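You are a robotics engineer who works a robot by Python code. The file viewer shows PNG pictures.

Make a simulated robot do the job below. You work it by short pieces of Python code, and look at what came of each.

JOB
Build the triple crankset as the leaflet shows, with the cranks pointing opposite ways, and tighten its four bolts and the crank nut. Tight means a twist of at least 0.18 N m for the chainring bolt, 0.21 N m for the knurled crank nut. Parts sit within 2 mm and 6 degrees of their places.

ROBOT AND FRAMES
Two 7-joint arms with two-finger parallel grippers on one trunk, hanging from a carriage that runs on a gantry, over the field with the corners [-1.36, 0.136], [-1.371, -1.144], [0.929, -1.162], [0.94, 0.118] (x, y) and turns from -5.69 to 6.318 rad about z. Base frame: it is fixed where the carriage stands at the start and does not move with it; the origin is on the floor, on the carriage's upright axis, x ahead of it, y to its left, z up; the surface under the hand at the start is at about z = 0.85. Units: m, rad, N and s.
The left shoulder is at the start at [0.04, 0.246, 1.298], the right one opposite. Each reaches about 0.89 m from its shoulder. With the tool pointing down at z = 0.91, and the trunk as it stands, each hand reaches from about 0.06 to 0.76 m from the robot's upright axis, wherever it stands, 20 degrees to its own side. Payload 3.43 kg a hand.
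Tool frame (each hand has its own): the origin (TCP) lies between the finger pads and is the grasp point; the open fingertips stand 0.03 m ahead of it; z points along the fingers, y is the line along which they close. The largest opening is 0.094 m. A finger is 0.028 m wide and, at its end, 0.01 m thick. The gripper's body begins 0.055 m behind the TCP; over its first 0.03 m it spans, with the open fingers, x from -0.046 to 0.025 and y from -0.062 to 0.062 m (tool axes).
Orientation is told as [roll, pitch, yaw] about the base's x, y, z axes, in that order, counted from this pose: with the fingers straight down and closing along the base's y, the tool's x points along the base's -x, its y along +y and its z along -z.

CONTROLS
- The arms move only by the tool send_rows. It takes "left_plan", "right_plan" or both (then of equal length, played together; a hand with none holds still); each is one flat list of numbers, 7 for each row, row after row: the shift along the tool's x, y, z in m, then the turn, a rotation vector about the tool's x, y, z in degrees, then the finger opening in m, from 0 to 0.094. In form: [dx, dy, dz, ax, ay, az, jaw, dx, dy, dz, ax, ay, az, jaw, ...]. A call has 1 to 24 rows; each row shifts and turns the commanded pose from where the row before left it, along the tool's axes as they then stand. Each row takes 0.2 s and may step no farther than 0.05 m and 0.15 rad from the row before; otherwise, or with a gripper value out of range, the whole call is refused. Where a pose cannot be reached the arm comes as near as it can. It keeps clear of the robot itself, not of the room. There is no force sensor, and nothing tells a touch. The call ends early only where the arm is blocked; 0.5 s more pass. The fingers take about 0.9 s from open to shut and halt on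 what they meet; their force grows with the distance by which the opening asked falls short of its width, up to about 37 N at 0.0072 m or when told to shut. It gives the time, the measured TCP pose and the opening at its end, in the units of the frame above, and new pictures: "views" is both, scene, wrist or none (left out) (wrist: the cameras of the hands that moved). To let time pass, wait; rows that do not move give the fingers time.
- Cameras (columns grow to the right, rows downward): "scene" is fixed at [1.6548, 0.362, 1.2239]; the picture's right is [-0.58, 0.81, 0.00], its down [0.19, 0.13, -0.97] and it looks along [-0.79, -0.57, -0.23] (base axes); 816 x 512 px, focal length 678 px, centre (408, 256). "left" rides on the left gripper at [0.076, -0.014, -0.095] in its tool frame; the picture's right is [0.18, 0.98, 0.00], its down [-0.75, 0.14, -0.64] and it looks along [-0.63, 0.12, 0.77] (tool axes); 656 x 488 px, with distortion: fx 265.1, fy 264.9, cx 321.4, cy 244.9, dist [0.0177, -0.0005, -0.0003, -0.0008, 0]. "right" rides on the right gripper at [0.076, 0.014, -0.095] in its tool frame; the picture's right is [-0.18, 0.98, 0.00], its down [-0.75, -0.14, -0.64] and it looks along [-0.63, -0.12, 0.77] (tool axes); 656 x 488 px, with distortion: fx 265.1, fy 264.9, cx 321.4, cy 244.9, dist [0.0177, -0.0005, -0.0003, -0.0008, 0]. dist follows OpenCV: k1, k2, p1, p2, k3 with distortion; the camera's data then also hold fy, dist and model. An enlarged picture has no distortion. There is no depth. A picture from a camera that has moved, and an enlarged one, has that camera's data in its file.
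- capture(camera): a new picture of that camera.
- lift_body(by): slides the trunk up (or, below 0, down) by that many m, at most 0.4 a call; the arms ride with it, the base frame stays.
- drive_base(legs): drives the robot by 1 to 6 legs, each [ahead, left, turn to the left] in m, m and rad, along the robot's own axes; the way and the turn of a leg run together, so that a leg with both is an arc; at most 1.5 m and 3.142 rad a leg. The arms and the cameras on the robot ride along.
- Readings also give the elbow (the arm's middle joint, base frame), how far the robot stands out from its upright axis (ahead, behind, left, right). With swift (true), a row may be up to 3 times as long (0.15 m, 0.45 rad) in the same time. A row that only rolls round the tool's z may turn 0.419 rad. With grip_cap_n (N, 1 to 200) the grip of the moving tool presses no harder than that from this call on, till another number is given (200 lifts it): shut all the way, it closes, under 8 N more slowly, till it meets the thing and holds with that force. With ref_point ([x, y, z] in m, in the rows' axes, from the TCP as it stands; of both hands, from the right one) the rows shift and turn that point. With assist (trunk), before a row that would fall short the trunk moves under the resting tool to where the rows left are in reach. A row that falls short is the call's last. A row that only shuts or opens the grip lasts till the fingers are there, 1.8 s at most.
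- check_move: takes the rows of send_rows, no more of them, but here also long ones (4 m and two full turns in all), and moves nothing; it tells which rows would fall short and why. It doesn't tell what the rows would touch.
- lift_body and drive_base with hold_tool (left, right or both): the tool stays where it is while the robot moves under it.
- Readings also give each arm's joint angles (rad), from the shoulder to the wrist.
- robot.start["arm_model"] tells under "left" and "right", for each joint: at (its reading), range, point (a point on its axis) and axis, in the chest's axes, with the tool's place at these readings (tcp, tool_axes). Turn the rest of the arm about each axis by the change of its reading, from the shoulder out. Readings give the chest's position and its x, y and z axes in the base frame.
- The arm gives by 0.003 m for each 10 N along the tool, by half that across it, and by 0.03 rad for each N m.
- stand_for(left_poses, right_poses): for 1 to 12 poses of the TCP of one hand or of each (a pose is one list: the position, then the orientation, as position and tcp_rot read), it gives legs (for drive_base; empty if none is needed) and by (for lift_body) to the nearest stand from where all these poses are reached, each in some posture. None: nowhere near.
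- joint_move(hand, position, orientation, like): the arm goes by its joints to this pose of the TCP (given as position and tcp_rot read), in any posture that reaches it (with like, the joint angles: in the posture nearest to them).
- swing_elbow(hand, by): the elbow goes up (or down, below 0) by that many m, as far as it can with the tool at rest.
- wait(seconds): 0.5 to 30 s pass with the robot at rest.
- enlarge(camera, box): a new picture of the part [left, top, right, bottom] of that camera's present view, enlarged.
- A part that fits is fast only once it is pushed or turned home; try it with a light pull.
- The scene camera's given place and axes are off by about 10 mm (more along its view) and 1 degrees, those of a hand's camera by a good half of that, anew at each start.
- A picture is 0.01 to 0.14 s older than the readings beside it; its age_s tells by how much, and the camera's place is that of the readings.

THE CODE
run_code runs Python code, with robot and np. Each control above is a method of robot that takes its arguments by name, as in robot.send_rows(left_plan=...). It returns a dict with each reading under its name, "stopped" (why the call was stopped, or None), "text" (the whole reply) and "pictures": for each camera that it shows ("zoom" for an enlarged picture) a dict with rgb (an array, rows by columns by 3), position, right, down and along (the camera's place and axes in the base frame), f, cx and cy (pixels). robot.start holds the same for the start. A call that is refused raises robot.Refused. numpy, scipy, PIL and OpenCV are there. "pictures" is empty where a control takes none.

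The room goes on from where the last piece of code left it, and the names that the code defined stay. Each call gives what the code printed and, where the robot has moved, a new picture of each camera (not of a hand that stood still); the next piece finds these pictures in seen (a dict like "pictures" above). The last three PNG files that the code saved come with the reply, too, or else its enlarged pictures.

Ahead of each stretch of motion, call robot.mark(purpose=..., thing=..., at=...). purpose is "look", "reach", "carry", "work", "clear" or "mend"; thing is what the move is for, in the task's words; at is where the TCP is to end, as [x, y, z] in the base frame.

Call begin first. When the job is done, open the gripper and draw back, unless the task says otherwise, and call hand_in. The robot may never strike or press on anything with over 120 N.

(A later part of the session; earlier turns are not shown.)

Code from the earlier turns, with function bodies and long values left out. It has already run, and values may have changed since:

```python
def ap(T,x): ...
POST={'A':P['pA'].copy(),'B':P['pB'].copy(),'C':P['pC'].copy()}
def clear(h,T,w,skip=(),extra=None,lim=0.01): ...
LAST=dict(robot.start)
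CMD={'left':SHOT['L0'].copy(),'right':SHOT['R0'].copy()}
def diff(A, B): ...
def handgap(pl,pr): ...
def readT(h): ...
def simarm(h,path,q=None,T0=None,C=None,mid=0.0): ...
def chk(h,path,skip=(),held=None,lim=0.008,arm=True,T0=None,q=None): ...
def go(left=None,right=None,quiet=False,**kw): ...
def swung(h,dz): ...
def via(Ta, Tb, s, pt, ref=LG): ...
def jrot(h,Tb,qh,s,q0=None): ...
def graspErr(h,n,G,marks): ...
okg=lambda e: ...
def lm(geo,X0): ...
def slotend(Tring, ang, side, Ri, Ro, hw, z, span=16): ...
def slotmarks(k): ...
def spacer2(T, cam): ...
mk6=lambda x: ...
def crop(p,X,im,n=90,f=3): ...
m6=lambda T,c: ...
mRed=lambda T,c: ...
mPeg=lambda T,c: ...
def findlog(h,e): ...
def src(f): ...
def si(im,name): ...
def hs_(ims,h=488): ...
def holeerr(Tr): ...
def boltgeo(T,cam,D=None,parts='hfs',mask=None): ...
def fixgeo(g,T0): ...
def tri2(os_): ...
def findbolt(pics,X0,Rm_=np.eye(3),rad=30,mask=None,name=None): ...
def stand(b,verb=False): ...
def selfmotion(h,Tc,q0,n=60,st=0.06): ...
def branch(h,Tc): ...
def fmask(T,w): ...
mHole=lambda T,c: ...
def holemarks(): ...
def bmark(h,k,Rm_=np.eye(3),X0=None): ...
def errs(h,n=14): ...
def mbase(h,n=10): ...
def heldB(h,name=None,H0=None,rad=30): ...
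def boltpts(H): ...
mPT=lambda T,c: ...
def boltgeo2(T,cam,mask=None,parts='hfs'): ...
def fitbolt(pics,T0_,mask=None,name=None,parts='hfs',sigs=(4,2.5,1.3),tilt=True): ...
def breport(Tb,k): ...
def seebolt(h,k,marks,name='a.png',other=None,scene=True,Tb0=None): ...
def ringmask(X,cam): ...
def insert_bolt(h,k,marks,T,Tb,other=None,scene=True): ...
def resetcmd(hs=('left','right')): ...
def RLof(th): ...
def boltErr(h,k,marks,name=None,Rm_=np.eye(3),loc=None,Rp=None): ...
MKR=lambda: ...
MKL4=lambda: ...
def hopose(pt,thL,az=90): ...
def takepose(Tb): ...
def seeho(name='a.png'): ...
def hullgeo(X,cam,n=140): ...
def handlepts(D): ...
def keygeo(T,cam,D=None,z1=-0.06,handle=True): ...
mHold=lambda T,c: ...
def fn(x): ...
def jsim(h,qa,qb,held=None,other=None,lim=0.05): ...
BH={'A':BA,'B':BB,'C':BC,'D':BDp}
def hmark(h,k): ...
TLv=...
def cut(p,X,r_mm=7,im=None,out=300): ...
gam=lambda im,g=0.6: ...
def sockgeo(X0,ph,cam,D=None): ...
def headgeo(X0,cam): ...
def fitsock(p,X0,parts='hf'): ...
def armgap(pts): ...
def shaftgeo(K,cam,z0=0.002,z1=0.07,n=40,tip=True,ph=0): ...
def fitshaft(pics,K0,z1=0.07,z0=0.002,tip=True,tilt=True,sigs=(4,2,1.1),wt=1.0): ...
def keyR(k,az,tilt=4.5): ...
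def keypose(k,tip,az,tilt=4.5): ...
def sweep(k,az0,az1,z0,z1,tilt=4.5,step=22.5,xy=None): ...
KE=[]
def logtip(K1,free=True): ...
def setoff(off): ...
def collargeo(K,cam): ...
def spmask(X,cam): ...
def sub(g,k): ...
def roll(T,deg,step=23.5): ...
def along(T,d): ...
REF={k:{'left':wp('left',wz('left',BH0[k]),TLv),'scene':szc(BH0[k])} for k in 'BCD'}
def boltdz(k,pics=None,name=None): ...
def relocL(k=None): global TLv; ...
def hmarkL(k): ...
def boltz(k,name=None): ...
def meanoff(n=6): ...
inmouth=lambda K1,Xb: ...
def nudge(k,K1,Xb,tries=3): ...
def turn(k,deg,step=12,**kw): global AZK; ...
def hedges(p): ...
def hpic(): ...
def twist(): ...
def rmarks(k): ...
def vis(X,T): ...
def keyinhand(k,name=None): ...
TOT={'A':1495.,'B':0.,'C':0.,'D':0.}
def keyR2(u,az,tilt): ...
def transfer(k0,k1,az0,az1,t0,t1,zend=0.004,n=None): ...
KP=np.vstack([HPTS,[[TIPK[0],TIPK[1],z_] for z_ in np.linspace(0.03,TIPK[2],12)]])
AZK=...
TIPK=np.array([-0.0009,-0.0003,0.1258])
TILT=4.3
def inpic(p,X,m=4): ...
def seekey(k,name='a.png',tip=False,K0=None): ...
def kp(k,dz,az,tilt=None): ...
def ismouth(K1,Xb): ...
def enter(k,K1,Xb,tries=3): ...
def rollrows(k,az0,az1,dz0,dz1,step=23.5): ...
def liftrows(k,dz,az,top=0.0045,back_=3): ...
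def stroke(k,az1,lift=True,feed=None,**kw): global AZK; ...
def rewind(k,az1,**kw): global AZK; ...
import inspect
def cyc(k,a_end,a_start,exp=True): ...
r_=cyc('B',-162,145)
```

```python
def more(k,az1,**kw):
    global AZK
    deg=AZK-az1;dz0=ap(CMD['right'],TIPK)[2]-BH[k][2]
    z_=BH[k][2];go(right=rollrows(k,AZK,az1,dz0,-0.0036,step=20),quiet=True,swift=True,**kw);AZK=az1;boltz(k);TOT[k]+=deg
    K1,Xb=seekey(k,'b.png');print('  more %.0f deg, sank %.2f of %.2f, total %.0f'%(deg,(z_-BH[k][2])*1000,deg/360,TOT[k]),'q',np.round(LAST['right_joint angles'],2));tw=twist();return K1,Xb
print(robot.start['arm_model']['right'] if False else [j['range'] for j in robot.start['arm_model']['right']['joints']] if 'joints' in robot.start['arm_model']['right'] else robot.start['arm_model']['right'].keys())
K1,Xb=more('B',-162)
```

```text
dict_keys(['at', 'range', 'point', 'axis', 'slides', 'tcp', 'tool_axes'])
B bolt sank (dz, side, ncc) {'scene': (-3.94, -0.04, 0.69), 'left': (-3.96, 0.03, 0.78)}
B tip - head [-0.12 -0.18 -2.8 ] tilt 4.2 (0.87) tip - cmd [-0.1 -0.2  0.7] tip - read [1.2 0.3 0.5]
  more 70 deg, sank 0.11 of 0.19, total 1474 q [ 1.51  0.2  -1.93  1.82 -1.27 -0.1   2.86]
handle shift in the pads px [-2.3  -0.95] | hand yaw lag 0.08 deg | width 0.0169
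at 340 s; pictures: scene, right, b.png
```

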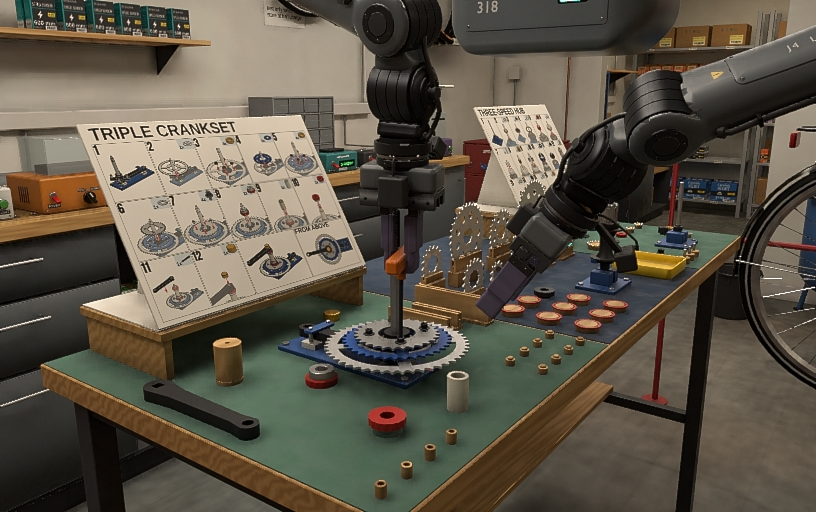

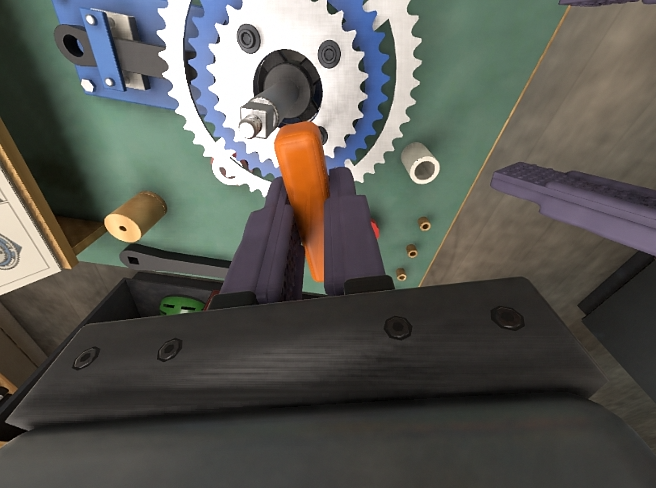

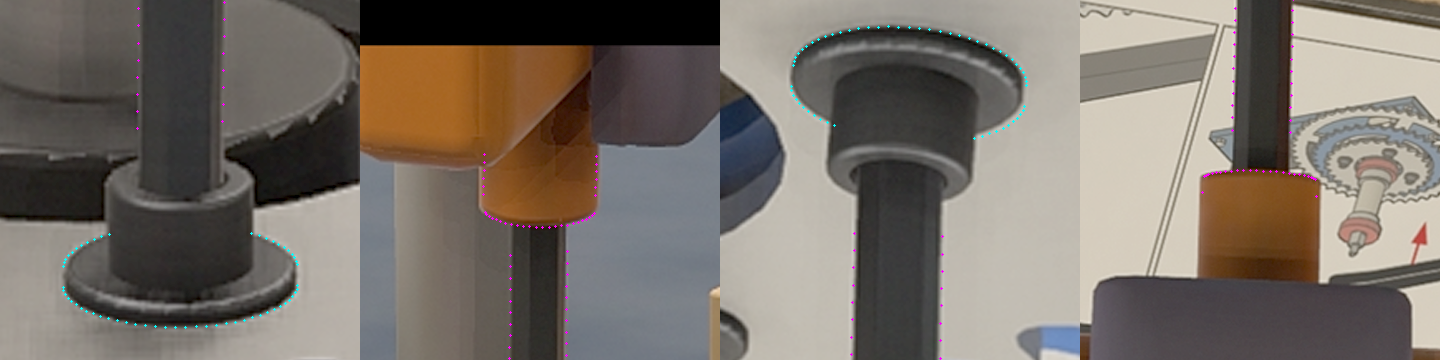

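```python
print(robot.start['arm_model']['right']['range'])
def liftout(k,back_=4):
    global AZK
    dz0=ap(CMD['right'],TIPK)[2]-BH[k][2]
    go(right=[(kp(k,dz0,AZK+back_,3.0),0.0)]+liftrows(k,dz0,AZK,back_=back_),quiet=True,swift=True);AZK+=back_
    relocL(k);K1,Xb=seekey(k,'b.png',tip=True);d_=diff(CMD['right'],readT('right'));print('read-cmd',d_.round(2));free=K1[2,3]-Xb[2]>0.0012 and d_[2]>-3.5
    if free:logtip(K1,True)
    return K1,Xb,free
K1,Xb,free=liftout('B')
if free:
    K1,Xb=rewind('B',145);print('mouth',ismouth(K1,Xb))
```

```text
[[-1.15192, 2.96706], [-0.40143, 2.56563], [-2.56563, 2.56563], [0.03491, 2.51327], [-1.46608, 1.46608], [-2.00713, 2.00713], [-3.00197, 3.00197]]
B tip - head [-1.69  1.39  3.07] tilt 4.3 (0.82) tip - cmd [-1.7  1.4 -1.3] tip - read [0.8 0.2 0.6]
read-cmd [-1.87  0.47 -1.94  0.28  0.27 -0.5 ]
B tip - head [-1.13 -0.44  1.52] tilt 4.7 (0.85) tip - cmd [-1.1 -0.4  2.3] tip - read [0.4 0.1 0.5]
mouth False
at 345 s; pictures: scene, right, b.png, a.png
```

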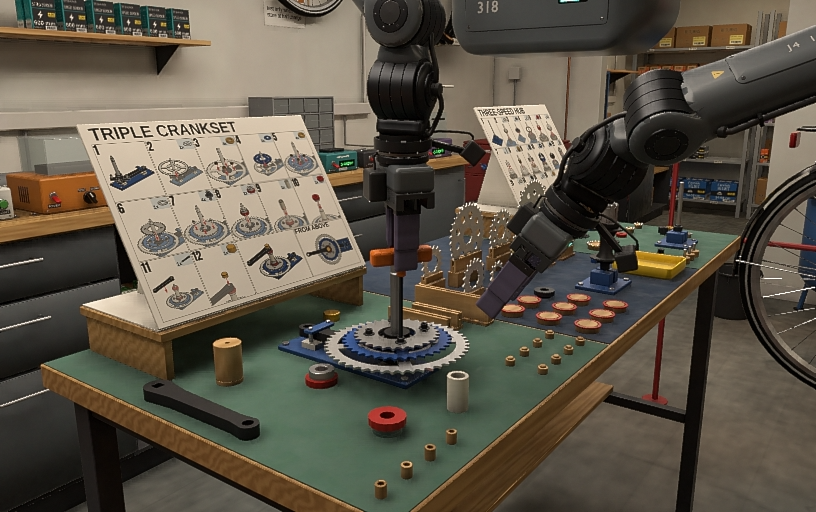

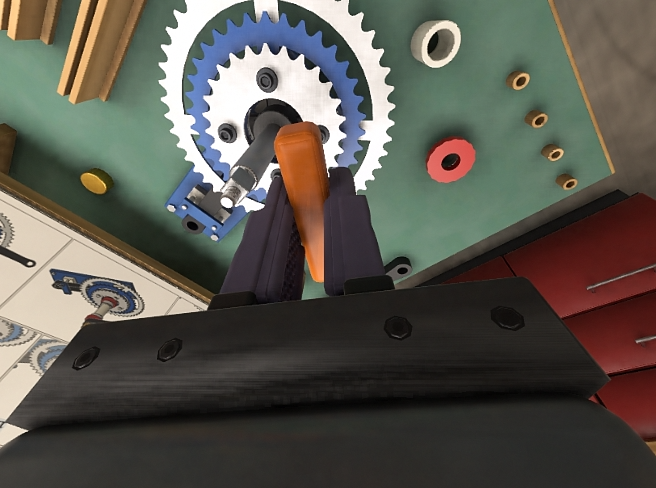

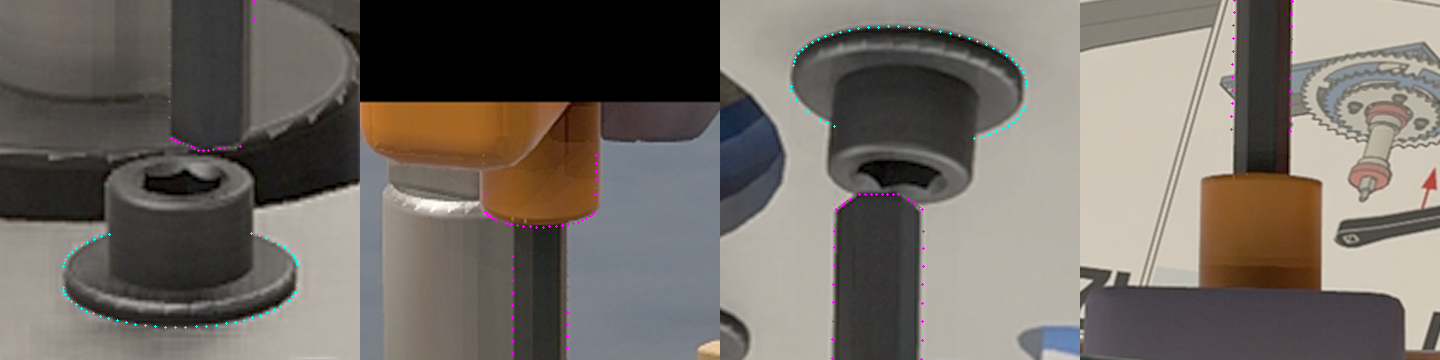

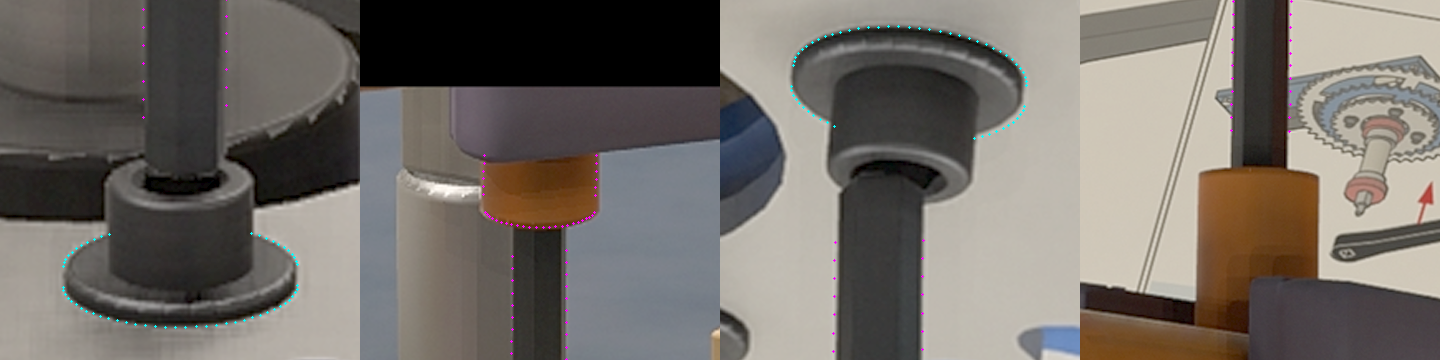

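```python
K1,Xb,ok=enter('B',K1,Xb,tries=1);print(ok)
```

```text
B tip - head [-0.8 -0.1  0.1] tilt 4.6 (0.87) tip - cmd [-0.8 -0.1  0.9] tip - read [1.  0.1 0.6]
False
at 346 s; pictures: scene, a.png
```

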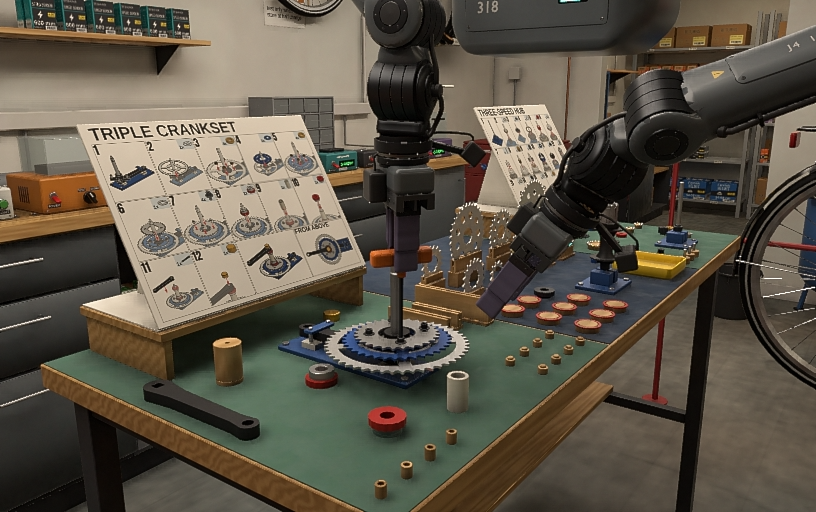

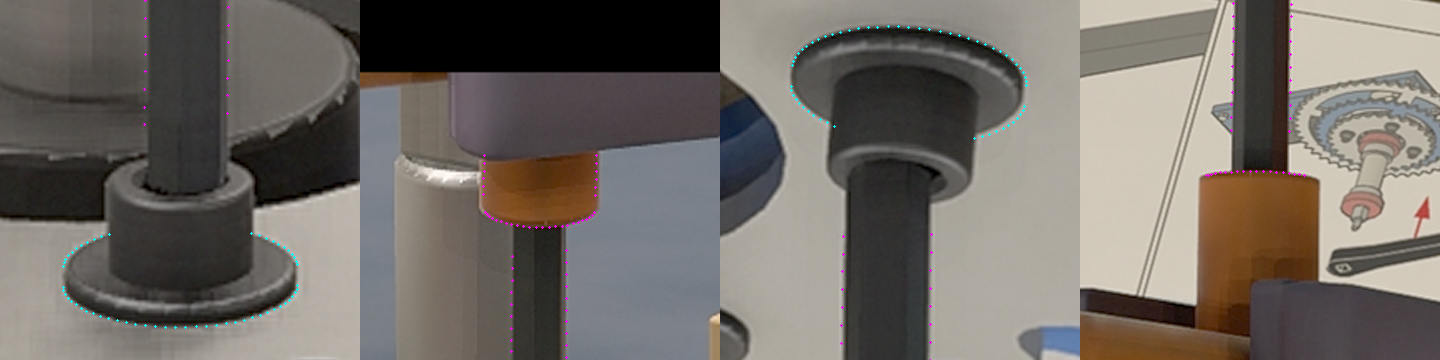

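```python
setoff(meanoff()*[0,1,1]+[KE[-1][0][0],0,0])
go(right=[(kp('B',-0.002,AZK),0.0),(kp('B',-0.0034,AZK),0.0)],quiet=True);K1,Xb=seekey('B');tw=twist()
if K1[2,3]-Xb[2]<-0.0018:
    TOT['B']-=7
    K1,Xb=more('B',145-57,grip_cap_n=13)
```

```text
B tip - head [ 0.03 -0.1  -2.91] tilt 4.8 (0.85) tip - cmd [ 0.  -0.1  0.5] tip - read [ 1.7 -0.1  1.1]
handle shift in the pads px [-1.87 -3.56] | hand yaw lag -0.24 deg | width 0.0169
B bolt sank (dz, side, ncc) {'scene': (-3.99, -0.03, 0.69), 'left': (-4.02, 0.02, 0.78)}
B tip - head [-0.07 -0.21 -2.85] tilt 4.6 (0.87) tip - cmd [-0.1 -0.2  0.7] tip - read [ 1.4 -0.6  0.4]
  more 57 deg, sank 0.05 of 0.16, total 1524 q [ 1.7   0.1  -2.16  1.84 -1.02  0.04 -1.43]
handle shift in the pads px [-7.94 -4.51] | hand yaw lag 0.65 deg | width 0.0174
at 348 s; pictures: scene, right, a.png, b.png
```

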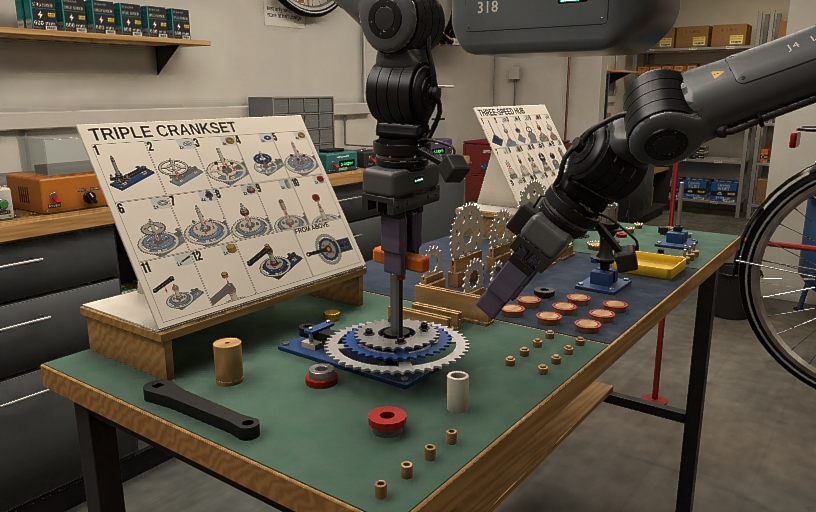

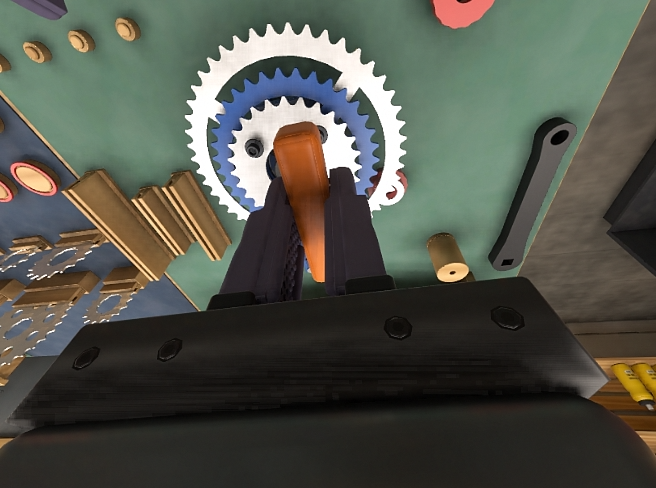

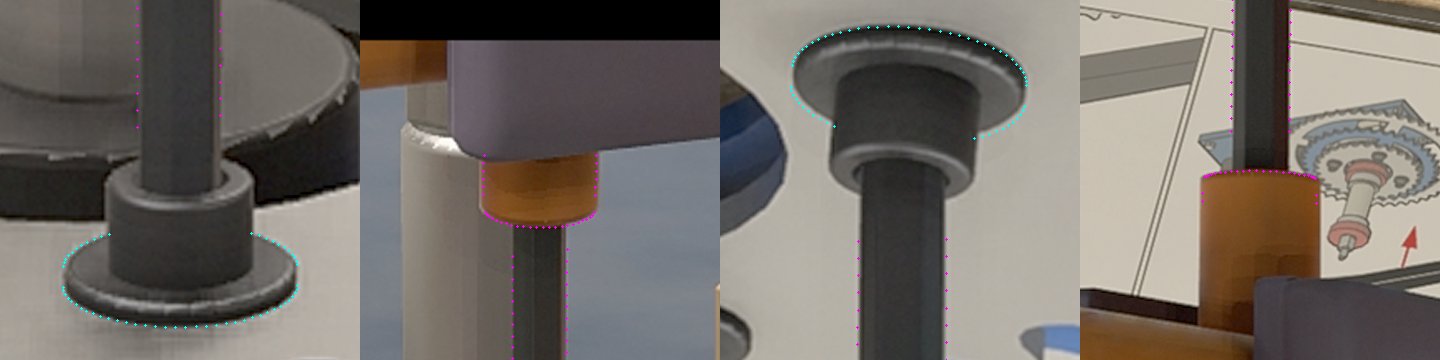

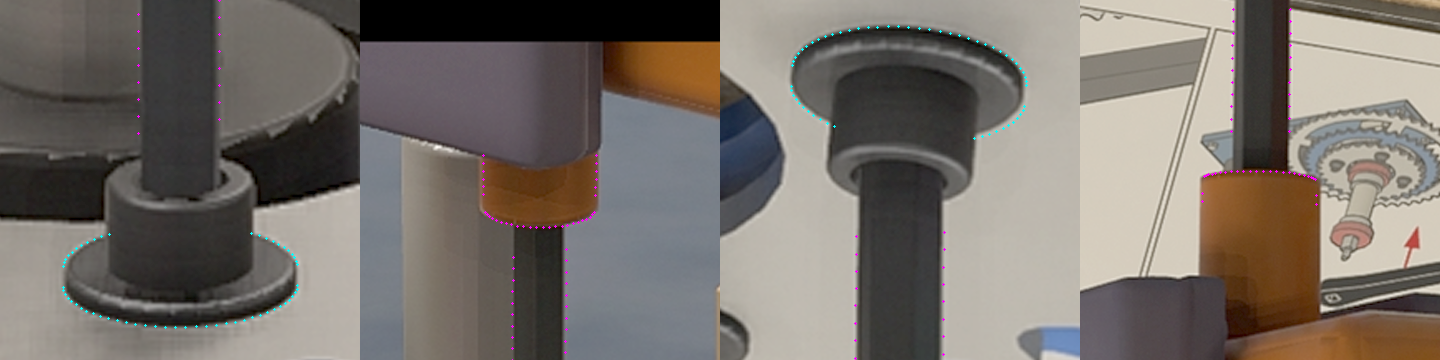

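```python
def liftout(k,back_=4,**kw):
    global AZK
    dz0=ap(CMD['right'],TIPK)[2]-BH[k][2]
    go(right=[(kp(k,dz0,AZK+back_,3.0),0.0)]+liftrows(k,dz0,AZK,back_=back_),quiet=True,swift=True,**kw);AZK+=back_
    relocL(k);K1,Xb=seekey(k,'b.png',tip=True);d_=diff(CMD['right'],readT('right'));print('read-cmd',d_.round(2));free=K1[2,3]-Xb[2]>0.0012 and d_[2]>-3.5
    if free:logtip(K1,True)
    return K1,Xb,free
robot.mark(purpose='clear',thing='hex key out of bolt B',at=list(map(float,kp('B',0.004,AZK)[:3,3])))
K1,Xb,free=liftout('B',back_=5,grip_cap_n=200);print(free);tw=twist()
T,K1,Xb,Hk=keyinhand('B')
print(POST,BH,TIPK)
```

```text
B tip - head [0.89 0.79 5.69] tilt 4.3 (0.86) tip - cmd [0.9 0.8 1.3] tip - read [ 2.  -0.2  0.7]
read-cmd [-0.36  0.23  0.67  0.34  0.32 -0.1 ]
True
handle shift in the pads px [-3.09 -1.3 ] | hand yaw lag -0.10 deg | width 0.0169
Traceback (most recent call last):
  File "code231", line 10, in <module>
    T,K1,Xb,Hk=keyinhand('B')
               ~~~~~~~~~^^^^^
  File "code209", line 17, in keyinhand
    T0_=readT('right');T,obs=locpose('right',[m for m in rmarks(k) if vis(m[1],T0_)],name,rad=25,quiet=True,minscore=0.5);relocL(k);K1,Xb=seekey(k,'b.png',tip=True);Hk=inv(T)@K1
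                             ~~~~~~~^^^^^^^^^^^^^^^^^^^^^^^^^^^^^^^^^^^^^^^^^^^^^^^^^^^^^^^^^^^^^^^^^^^^^^^^^^^^^^^^^^^^^
  File "code68", line 13, in locpose
    while e.max()>0.45 and len(obs)>3:
          ~~~~~^^
ValueError: zero-size array to reduction operation maximum which has no identity
at 349 s; pictures: scene, right, b.png
```

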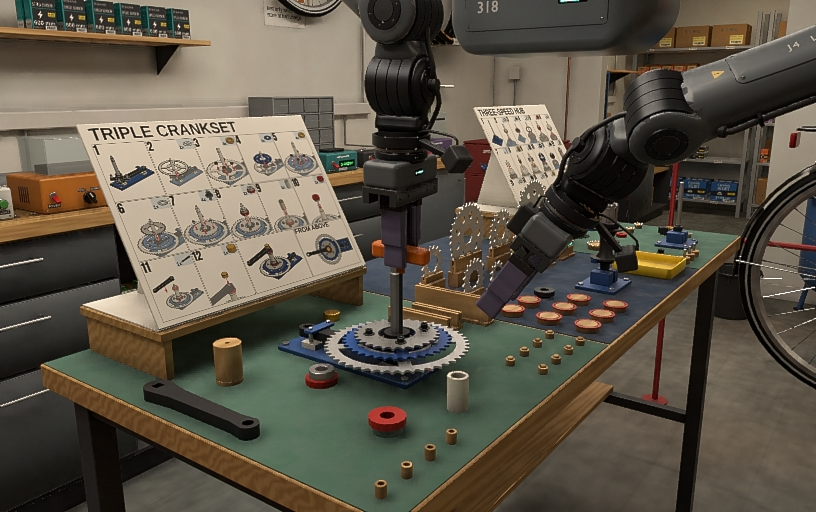

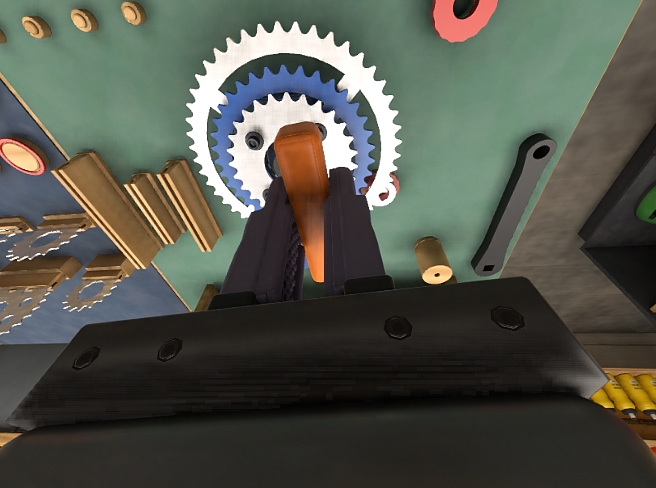

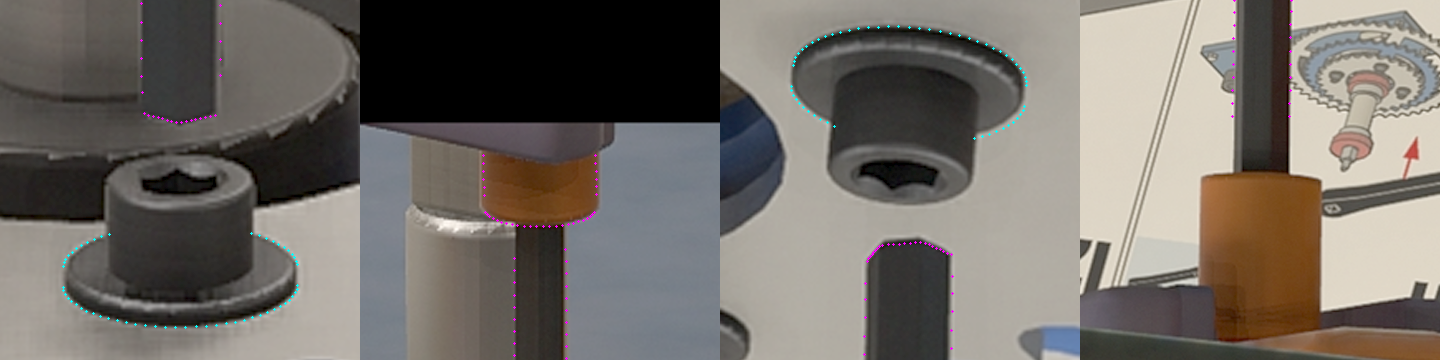

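```python
print({k:(v.keys() if hasattr(v,'keys') else type(v)) for k,v in REF.items()})
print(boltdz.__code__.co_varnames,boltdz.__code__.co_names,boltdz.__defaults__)
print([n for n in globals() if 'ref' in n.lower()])
# C sweep
pr=transfer('B','C',AZK,128,TILT,TILT)
chk('right',pr,held=KP)
for a1 in (128,175,188):
    pp=transfer('B','C',AZK,a1,TILT,TILT)+[(kp('C',-0.003,a1),0)]+rollrows('C',a1,-175,-0.003,-0.004)
    o=simarm('right',pp);print(a1,[ (round(float(x_[0][6]),2),round(float(x_[1]),3),round(float(armgap(x_[3])[0]),3)) for x_ in o[7:]])
```

```text
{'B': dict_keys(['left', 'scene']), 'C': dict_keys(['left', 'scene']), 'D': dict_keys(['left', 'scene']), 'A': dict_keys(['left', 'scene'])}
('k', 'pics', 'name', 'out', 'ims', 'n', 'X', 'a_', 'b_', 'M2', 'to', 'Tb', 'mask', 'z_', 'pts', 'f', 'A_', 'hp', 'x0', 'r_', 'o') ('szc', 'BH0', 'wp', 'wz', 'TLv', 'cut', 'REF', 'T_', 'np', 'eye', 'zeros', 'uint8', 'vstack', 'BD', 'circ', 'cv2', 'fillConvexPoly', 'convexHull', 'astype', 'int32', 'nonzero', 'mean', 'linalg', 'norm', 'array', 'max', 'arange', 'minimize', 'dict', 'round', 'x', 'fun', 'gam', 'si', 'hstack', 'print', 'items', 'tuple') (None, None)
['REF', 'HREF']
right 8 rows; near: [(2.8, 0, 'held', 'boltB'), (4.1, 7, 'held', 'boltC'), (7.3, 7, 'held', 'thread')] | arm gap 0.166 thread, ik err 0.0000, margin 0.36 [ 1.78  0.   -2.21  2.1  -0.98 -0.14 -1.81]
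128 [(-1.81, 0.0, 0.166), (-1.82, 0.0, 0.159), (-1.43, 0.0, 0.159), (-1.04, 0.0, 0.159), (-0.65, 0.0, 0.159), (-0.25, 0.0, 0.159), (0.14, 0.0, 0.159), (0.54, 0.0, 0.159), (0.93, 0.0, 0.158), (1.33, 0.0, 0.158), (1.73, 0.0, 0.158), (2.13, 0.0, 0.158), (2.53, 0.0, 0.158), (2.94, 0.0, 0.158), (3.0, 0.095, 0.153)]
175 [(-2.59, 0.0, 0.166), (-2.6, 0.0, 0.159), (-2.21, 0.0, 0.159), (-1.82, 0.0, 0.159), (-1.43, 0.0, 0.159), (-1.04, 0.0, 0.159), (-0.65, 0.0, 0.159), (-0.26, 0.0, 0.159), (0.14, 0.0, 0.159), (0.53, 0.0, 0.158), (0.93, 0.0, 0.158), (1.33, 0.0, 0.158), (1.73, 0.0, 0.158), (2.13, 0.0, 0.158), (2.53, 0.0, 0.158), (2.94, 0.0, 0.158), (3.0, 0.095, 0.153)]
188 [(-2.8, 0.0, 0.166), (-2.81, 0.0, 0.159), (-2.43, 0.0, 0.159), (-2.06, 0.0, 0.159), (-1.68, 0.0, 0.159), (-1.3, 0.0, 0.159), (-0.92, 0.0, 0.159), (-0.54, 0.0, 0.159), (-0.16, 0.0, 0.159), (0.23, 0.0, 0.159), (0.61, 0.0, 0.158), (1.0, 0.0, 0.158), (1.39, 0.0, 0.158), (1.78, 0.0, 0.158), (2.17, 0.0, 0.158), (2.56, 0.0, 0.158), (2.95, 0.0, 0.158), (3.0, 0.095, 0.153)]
at 349 s; pictures: none, as the robot has not moved
```

```python
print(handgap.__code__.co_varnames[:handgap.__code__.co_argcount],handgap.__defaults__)
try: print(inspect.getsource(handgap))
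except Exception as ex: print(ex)
for az_ in range(190,-160,-20):
    Tq=kp('C',-0.003,az_)
    try: g_=handgap(TLv,0.07,Tq,0.018)
    except Exception as ex: g_=str(ex)
    print(az_,g_,clear('right',Tq,0.018,('boltC',),KP,0.008)[:3])
```

```text
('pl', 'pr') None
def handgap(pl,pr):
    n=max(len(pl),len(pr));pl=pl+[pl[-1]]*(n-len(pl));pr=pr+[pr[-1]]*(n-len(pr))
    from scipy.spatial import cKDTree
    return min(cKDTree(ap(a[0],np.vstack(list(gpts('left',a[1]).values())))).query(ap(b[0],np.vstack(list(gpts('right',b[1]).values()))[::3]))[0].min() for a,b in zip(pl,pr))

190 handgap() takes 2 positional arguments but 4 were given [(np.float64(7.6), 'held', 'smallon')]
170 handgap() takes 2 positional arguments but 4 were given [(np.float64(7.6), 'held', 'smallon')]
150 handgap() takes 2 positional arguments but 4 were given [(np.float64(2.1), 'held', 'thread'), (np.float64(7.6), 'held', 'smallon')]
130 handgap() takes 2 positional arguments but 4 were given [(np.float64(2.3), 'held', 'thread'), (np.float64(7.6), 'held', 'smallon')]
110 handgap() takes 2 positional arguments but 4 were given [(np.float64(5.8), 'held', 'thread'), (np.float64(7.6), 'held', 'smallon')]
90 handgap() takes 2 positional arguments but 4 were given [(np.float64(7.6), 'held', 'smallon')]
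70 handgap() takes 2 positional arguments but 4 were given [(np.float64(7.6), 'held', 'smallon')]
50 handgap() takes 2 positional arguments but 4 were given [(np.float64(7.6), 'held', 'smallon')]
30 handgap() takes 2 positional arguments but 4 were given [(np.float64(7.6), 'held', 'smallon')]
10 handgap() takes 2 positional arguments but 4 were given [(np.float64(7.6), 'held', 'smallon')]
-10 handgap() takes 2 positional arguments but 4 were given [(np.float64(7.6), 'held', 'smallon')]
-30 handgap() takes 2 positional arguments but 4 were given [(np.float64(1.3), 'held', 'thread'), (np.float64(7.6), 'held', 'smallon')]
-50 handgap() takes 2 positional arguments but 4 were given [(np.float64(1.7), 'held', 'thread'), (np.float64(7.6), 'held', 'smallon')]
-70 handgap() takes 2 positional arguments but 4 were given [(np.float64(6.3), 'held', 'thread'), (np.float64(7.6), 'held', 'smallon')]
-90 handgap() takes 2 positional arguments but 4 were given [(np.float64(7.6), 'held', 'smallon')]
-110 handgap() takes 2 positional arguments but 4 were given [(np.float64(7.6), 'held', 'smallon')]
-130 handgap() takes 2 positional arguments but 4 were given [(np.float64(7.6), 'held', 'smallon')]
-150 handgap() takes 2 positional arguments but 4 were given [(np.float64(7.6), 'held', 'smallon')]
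at 349 s; pictures: none, as the robot has not moved
```

```python
for k in 'CD':
    print(k,[(az_,round(handgap([(TLv,0.07)],[(kp(k,-0.003,az_),0.018)])*1000)) for az_ in range(190,-170,-20)])
```

```text
C [(190, 66), (170, 63), (150, 61), (130, 51), (110, 42), (90, 43), (70, 53), (50, 70), (30, 65), (10, 70), (-10, 68), (-30, 67), (-50, 72), (-70, 70), (-90, 72), (-110, 69), (-130, 67), (-150, 61)]
D [(190, 136), (170, 135), (150, 132), (130, 117), (110, 110), (90, 110), (70, 120), (50, 134), (30, 135), (10, 139), (-10, 136), (-30, 136), (-50, 138), (-70, 141), (-90, 143), (-110, 138), (-130, 136), (-150, 133)]
at 349 s; pictures: none, as the robot has not moved
```

```python
setoff(meanoff())
pr=transfer('B','C',AZK,188,TILT,TILT,zend=0.003)
print(chk('right',pr,held=KP),handgap([(TLv,0.07)],pr))
robot.mark(purpose='carry',thing='hex key to chainring bolt C',at=list(map(float,pr[-1][0][:3,3])))
go(right=pr,quiet=True,swift=True);AZK=188
relocL('C');boltz('C');K1,Xb=seekey('C',tip=True);logtip(K1,True);print(np.round(LAST['right_joint angles'],2))
```

```text
right 8 rows; near: [(3.1, 7, 'held', 'boltC'), (3.2, 0, 'held', 'boltB')] | arm gap 0.165 thread, ik err 0.0000, margin 0.20 [ 1.89 -0.09 -2.31  2.11 -0.83 -0.1  -2.81]
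(3.1, np.float64(0.1650794690298467), np.float64(8.347013088987264e-09)) 0.04753801176937903
C bolt sank (dz, side, ncc) {'scene': (-0.0, -0.0, 0.97), 'left': (-0.13, 0.07, 0.96)}
C tip - head [0.06 0.41 2.28] tilt 4.1 (0.85) tip - cmd [ 0.1  0.4 -0.7] tip - read [0.5 0.1 1.2]
[ 1.89 -0.09 -2.32  2.11 -0.81 -0.1  -2.8 ]
at 351 s; pictures: scene, right, a.png
```

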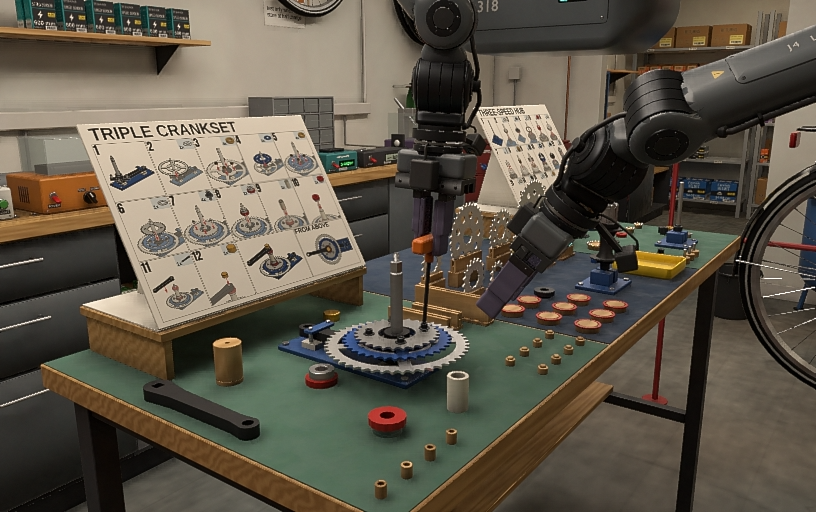

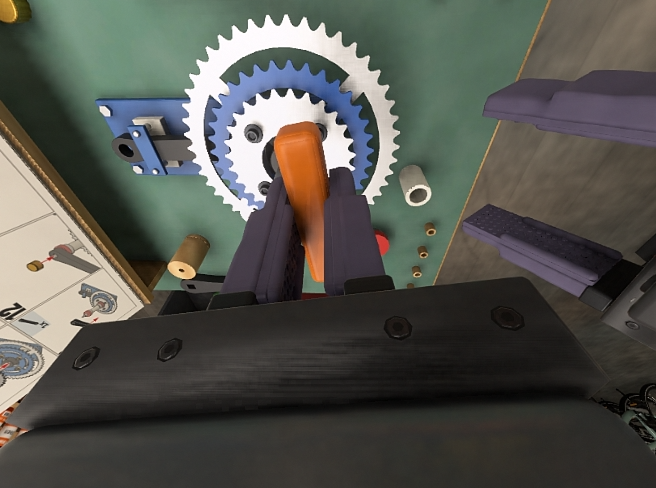

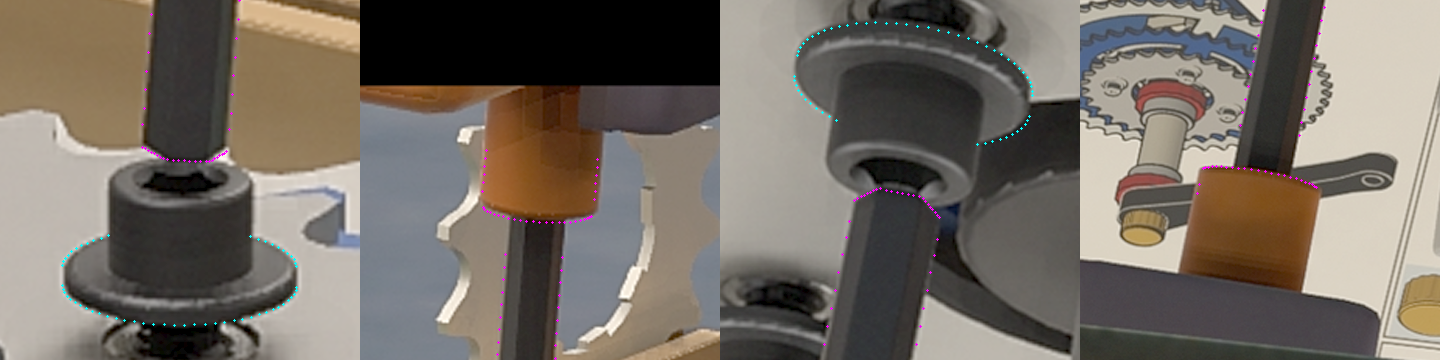

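```python
robot.mark(purpose='work',thing='chainring bolt C, with the hex key',at=list(map(float,kp('C',-0.003,188)[:3,3])))
K1,Xb,ok=enter('C',K1,Xb,tries=1);print(ok)
```

```text
C tip - head [-0.14 -0.28 -1.48] tilt 4.3 (0.87) tip - cmd [-0.1 -0.3 -0.7] tip - read [1.2 0.3 0.4]
True
at 352 s; pictures: scene, right, a.png
```

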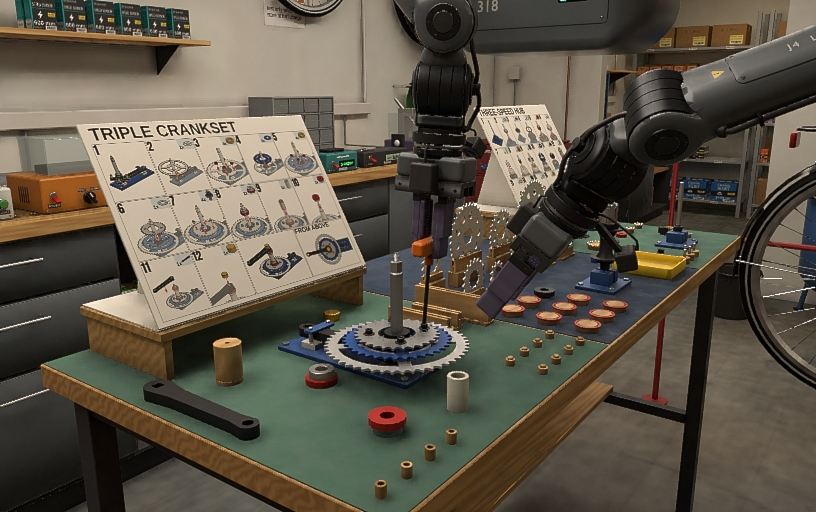

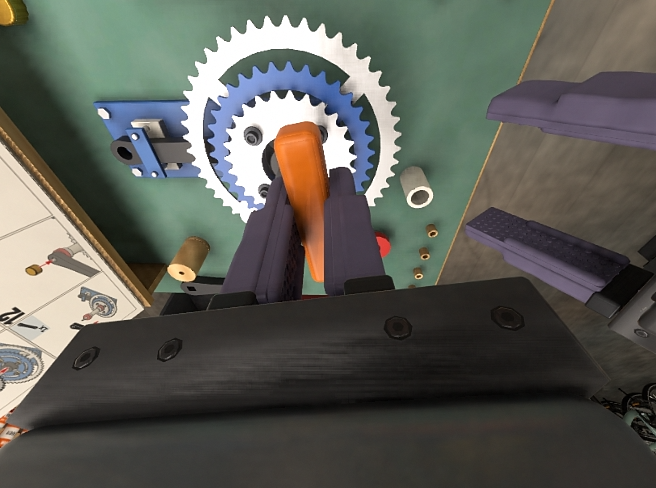

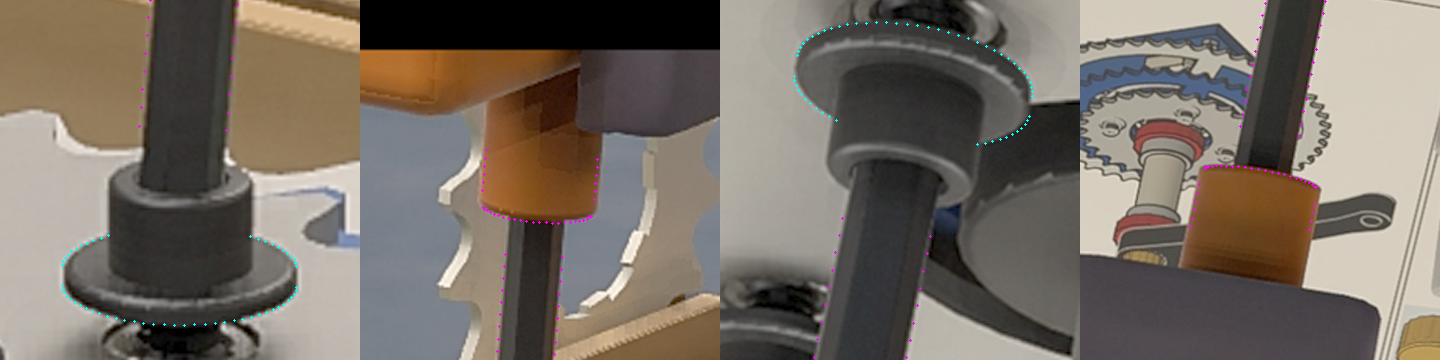

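```python
r_=cyc('C',-143,164)
if r_: K1,Xb=r_
```

```text
C bolt sank (dz, side, ncc) {'scene': (-0.9, -0.01, 0.89), 'left': (-0.89, 0.04, 0.92)}
C tip - head [-0.75  0.05  4.45] tilt 3.8 (0.86) tip - cmd [-0.7  0.  -0. ] tip - read [-0.7  0.9 -0.8]
  stroke 331 deg, sank 0.90 of 0.90, total 324 q [ 1.57  0.13 -2.02  2.07 -1.24 -0.24  2.79]
read-cmd [ 0.27 -1.08  0.75  0.13  0.12 -0.39]
C tip - head [-0.06  0.05 -2.84] tilt 3.9 (0.87) tip - cmd [-0.1  0.  -2. ] tip - read [ 1.3  0.6 -0.2]
mouth True
at 360 s; pictures: scene, right, b.png, a.png
```

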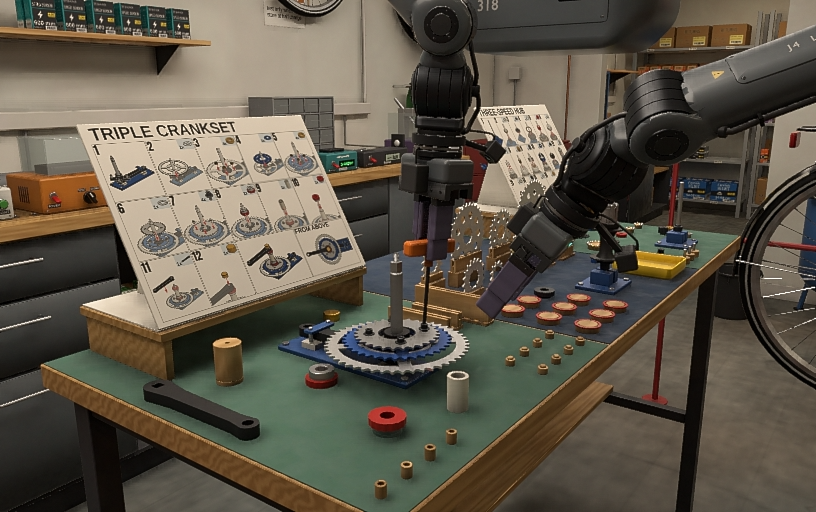

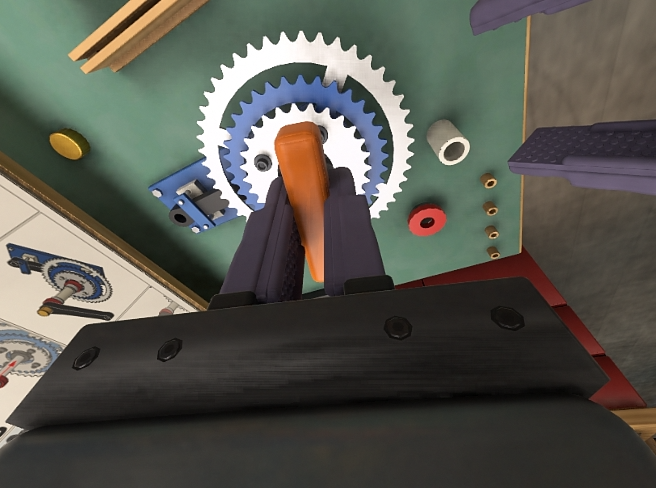

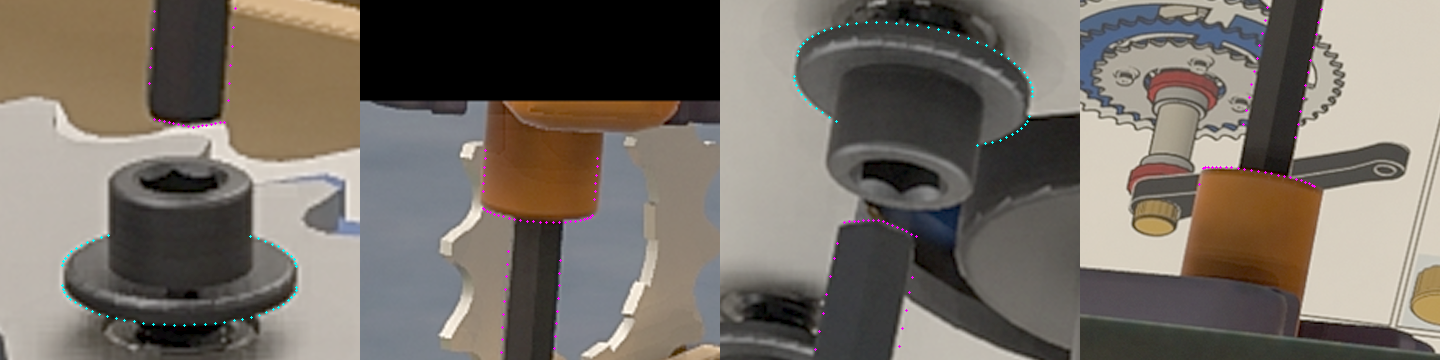

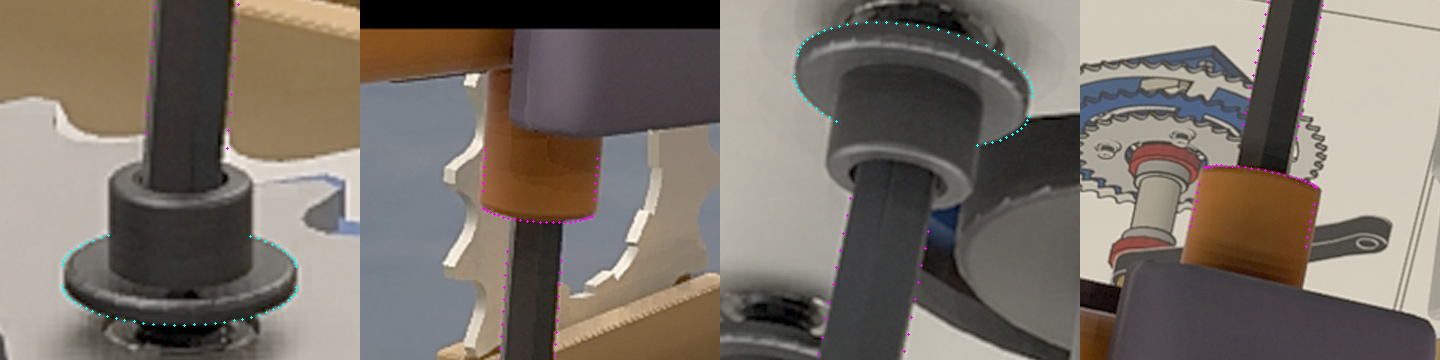

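```python
def cycles(k,n,a_end,a_start):
    global K1,Xb
    for i in range(n):
        if not ismouth(K1,Xb):
            K1,Xb,ok=enter(k,K1,Xb,tries=2)
            if not ok: print('not entered');return False
        t0=TOT[k];z0=BH[k][2]
        r_=cyc(k,a_end,a_start)
        if not r_:return False
        K1,Xb=r_
        if TOT[k]<1300 and abs((z0-BH[k][2])*1000-(TOT[k]-t0)/360)>0.2: print('sink mismatch');return False
    return True
print(cycles('C',2,-143,164))
```

```text
C bolt sank (dz, side, ncc) {'scene': (-1.75, -0.0, 0.89), 'left': (-1.74, 0.01, 0.87)}
C tip - head [-0.24 -0.07  2.28] tilt 3.9 (0.86) tip - cmd [-0.2 -0.1 -2.2] tip - read [ 1.5  1.  -0.4]
  stroke 307 deg, sank 0.85 of 0.83, total 624 q [ 1.57  0.13 -2.01  2.08 -1.25 -0.24  2.79]
read-cmd [-1.29 -1.07 -1.83  0.04  0.17 -0.38]
C tip - head [-0.13  0.23 -1.91] tilt 3.9 (0.87) tip - cmd [-0.1  0.2 -1.1] tip - read [0.7 0.3 1.2]
mouth True
C bolt sank (dz, side, ncc) {'scene': (-2.58, 0.0, 0.89), 'left': (-2.63, 0.04, 0.79)}
C tip - head [-0.74  0.98  2.37] tilt 3.9 (0.87) tip - cmd [-0.7  1.  -2.1] tip - read [-0.1  0.5  0.9]
  stroke 307 deg, sank 0.83 of 0.83, total 924 q [ 1.54  0.14 -2.    2.07 -1.27 -0.26  2.79]
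read-cmd [-0.47  0.18 -2.94  0.19  0.05 -0.61]
C tip - head [ 0.06 -0.03 -0.75] tilt 3.9 (0.87) tip - cmd [ 0.1 -0.   0. ] tip - read [ 1.5 -0.5  0.8]
mouth True
True
at 375 s; pictures: scene, b.png, a.png
```

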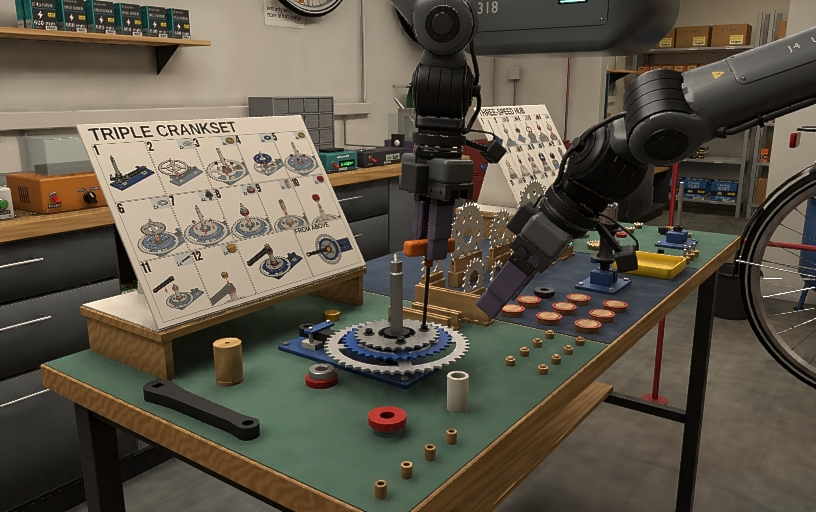

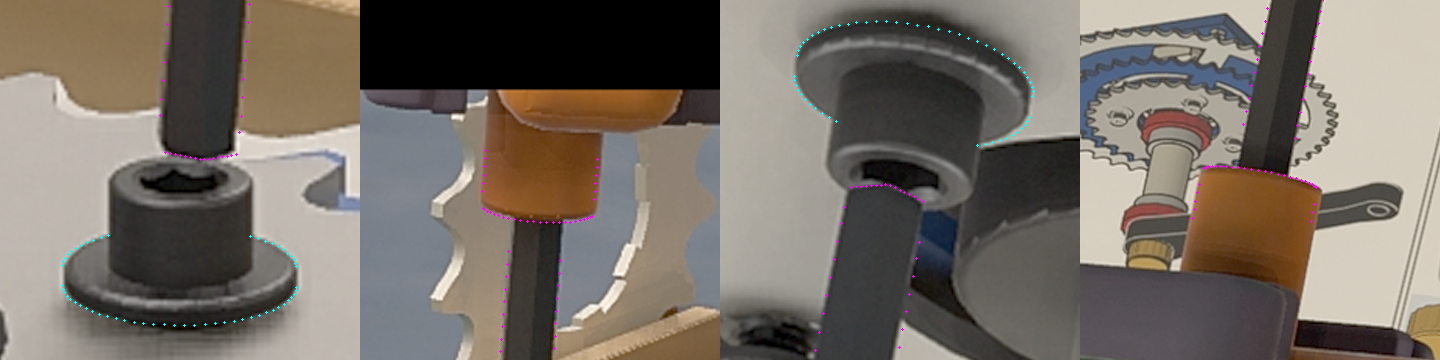

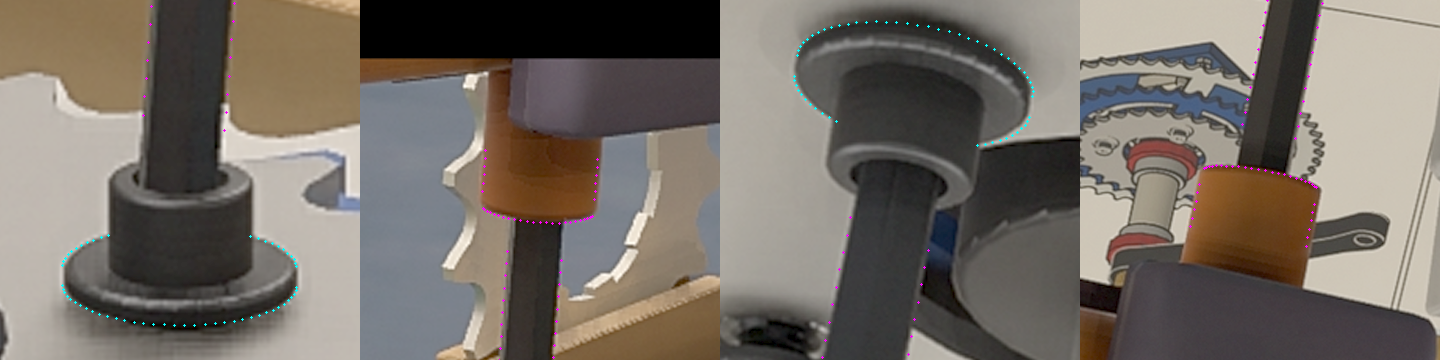

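```python
print(cycles('C',1,-143,164))
```

```text
C bolt sank (dz, side, ncc) {'scene': (-3.41, 0.0, 0.87), 'left': (-3.44, 0.03, 0.72)}
C tip - head [ 0.31 -0.49  2.04] tilt 3.6 (0.79) tip - cmd [ 0.3 -0.5 -2.4] tip - read [2.1 0.8 0.8]
  stroke 307 deg, sank 0.83 of 0.83, total 1224 q [ 1.54  0.14 -2.    2.07 -1.26 -0.26  2.78]
read-cmd [-1.07 -1.65 -3.18  0.19  0.29 -0.51]
C tip - head [-0.01 -0.31 -0.35] tilt 3.8 (0.88) tip - cmd [-0.  -0.3  0.4] tip - read [1.3 0.4 0.7]
mouth True
True
at 383 s; pictures: scene, b.png, a.png
```

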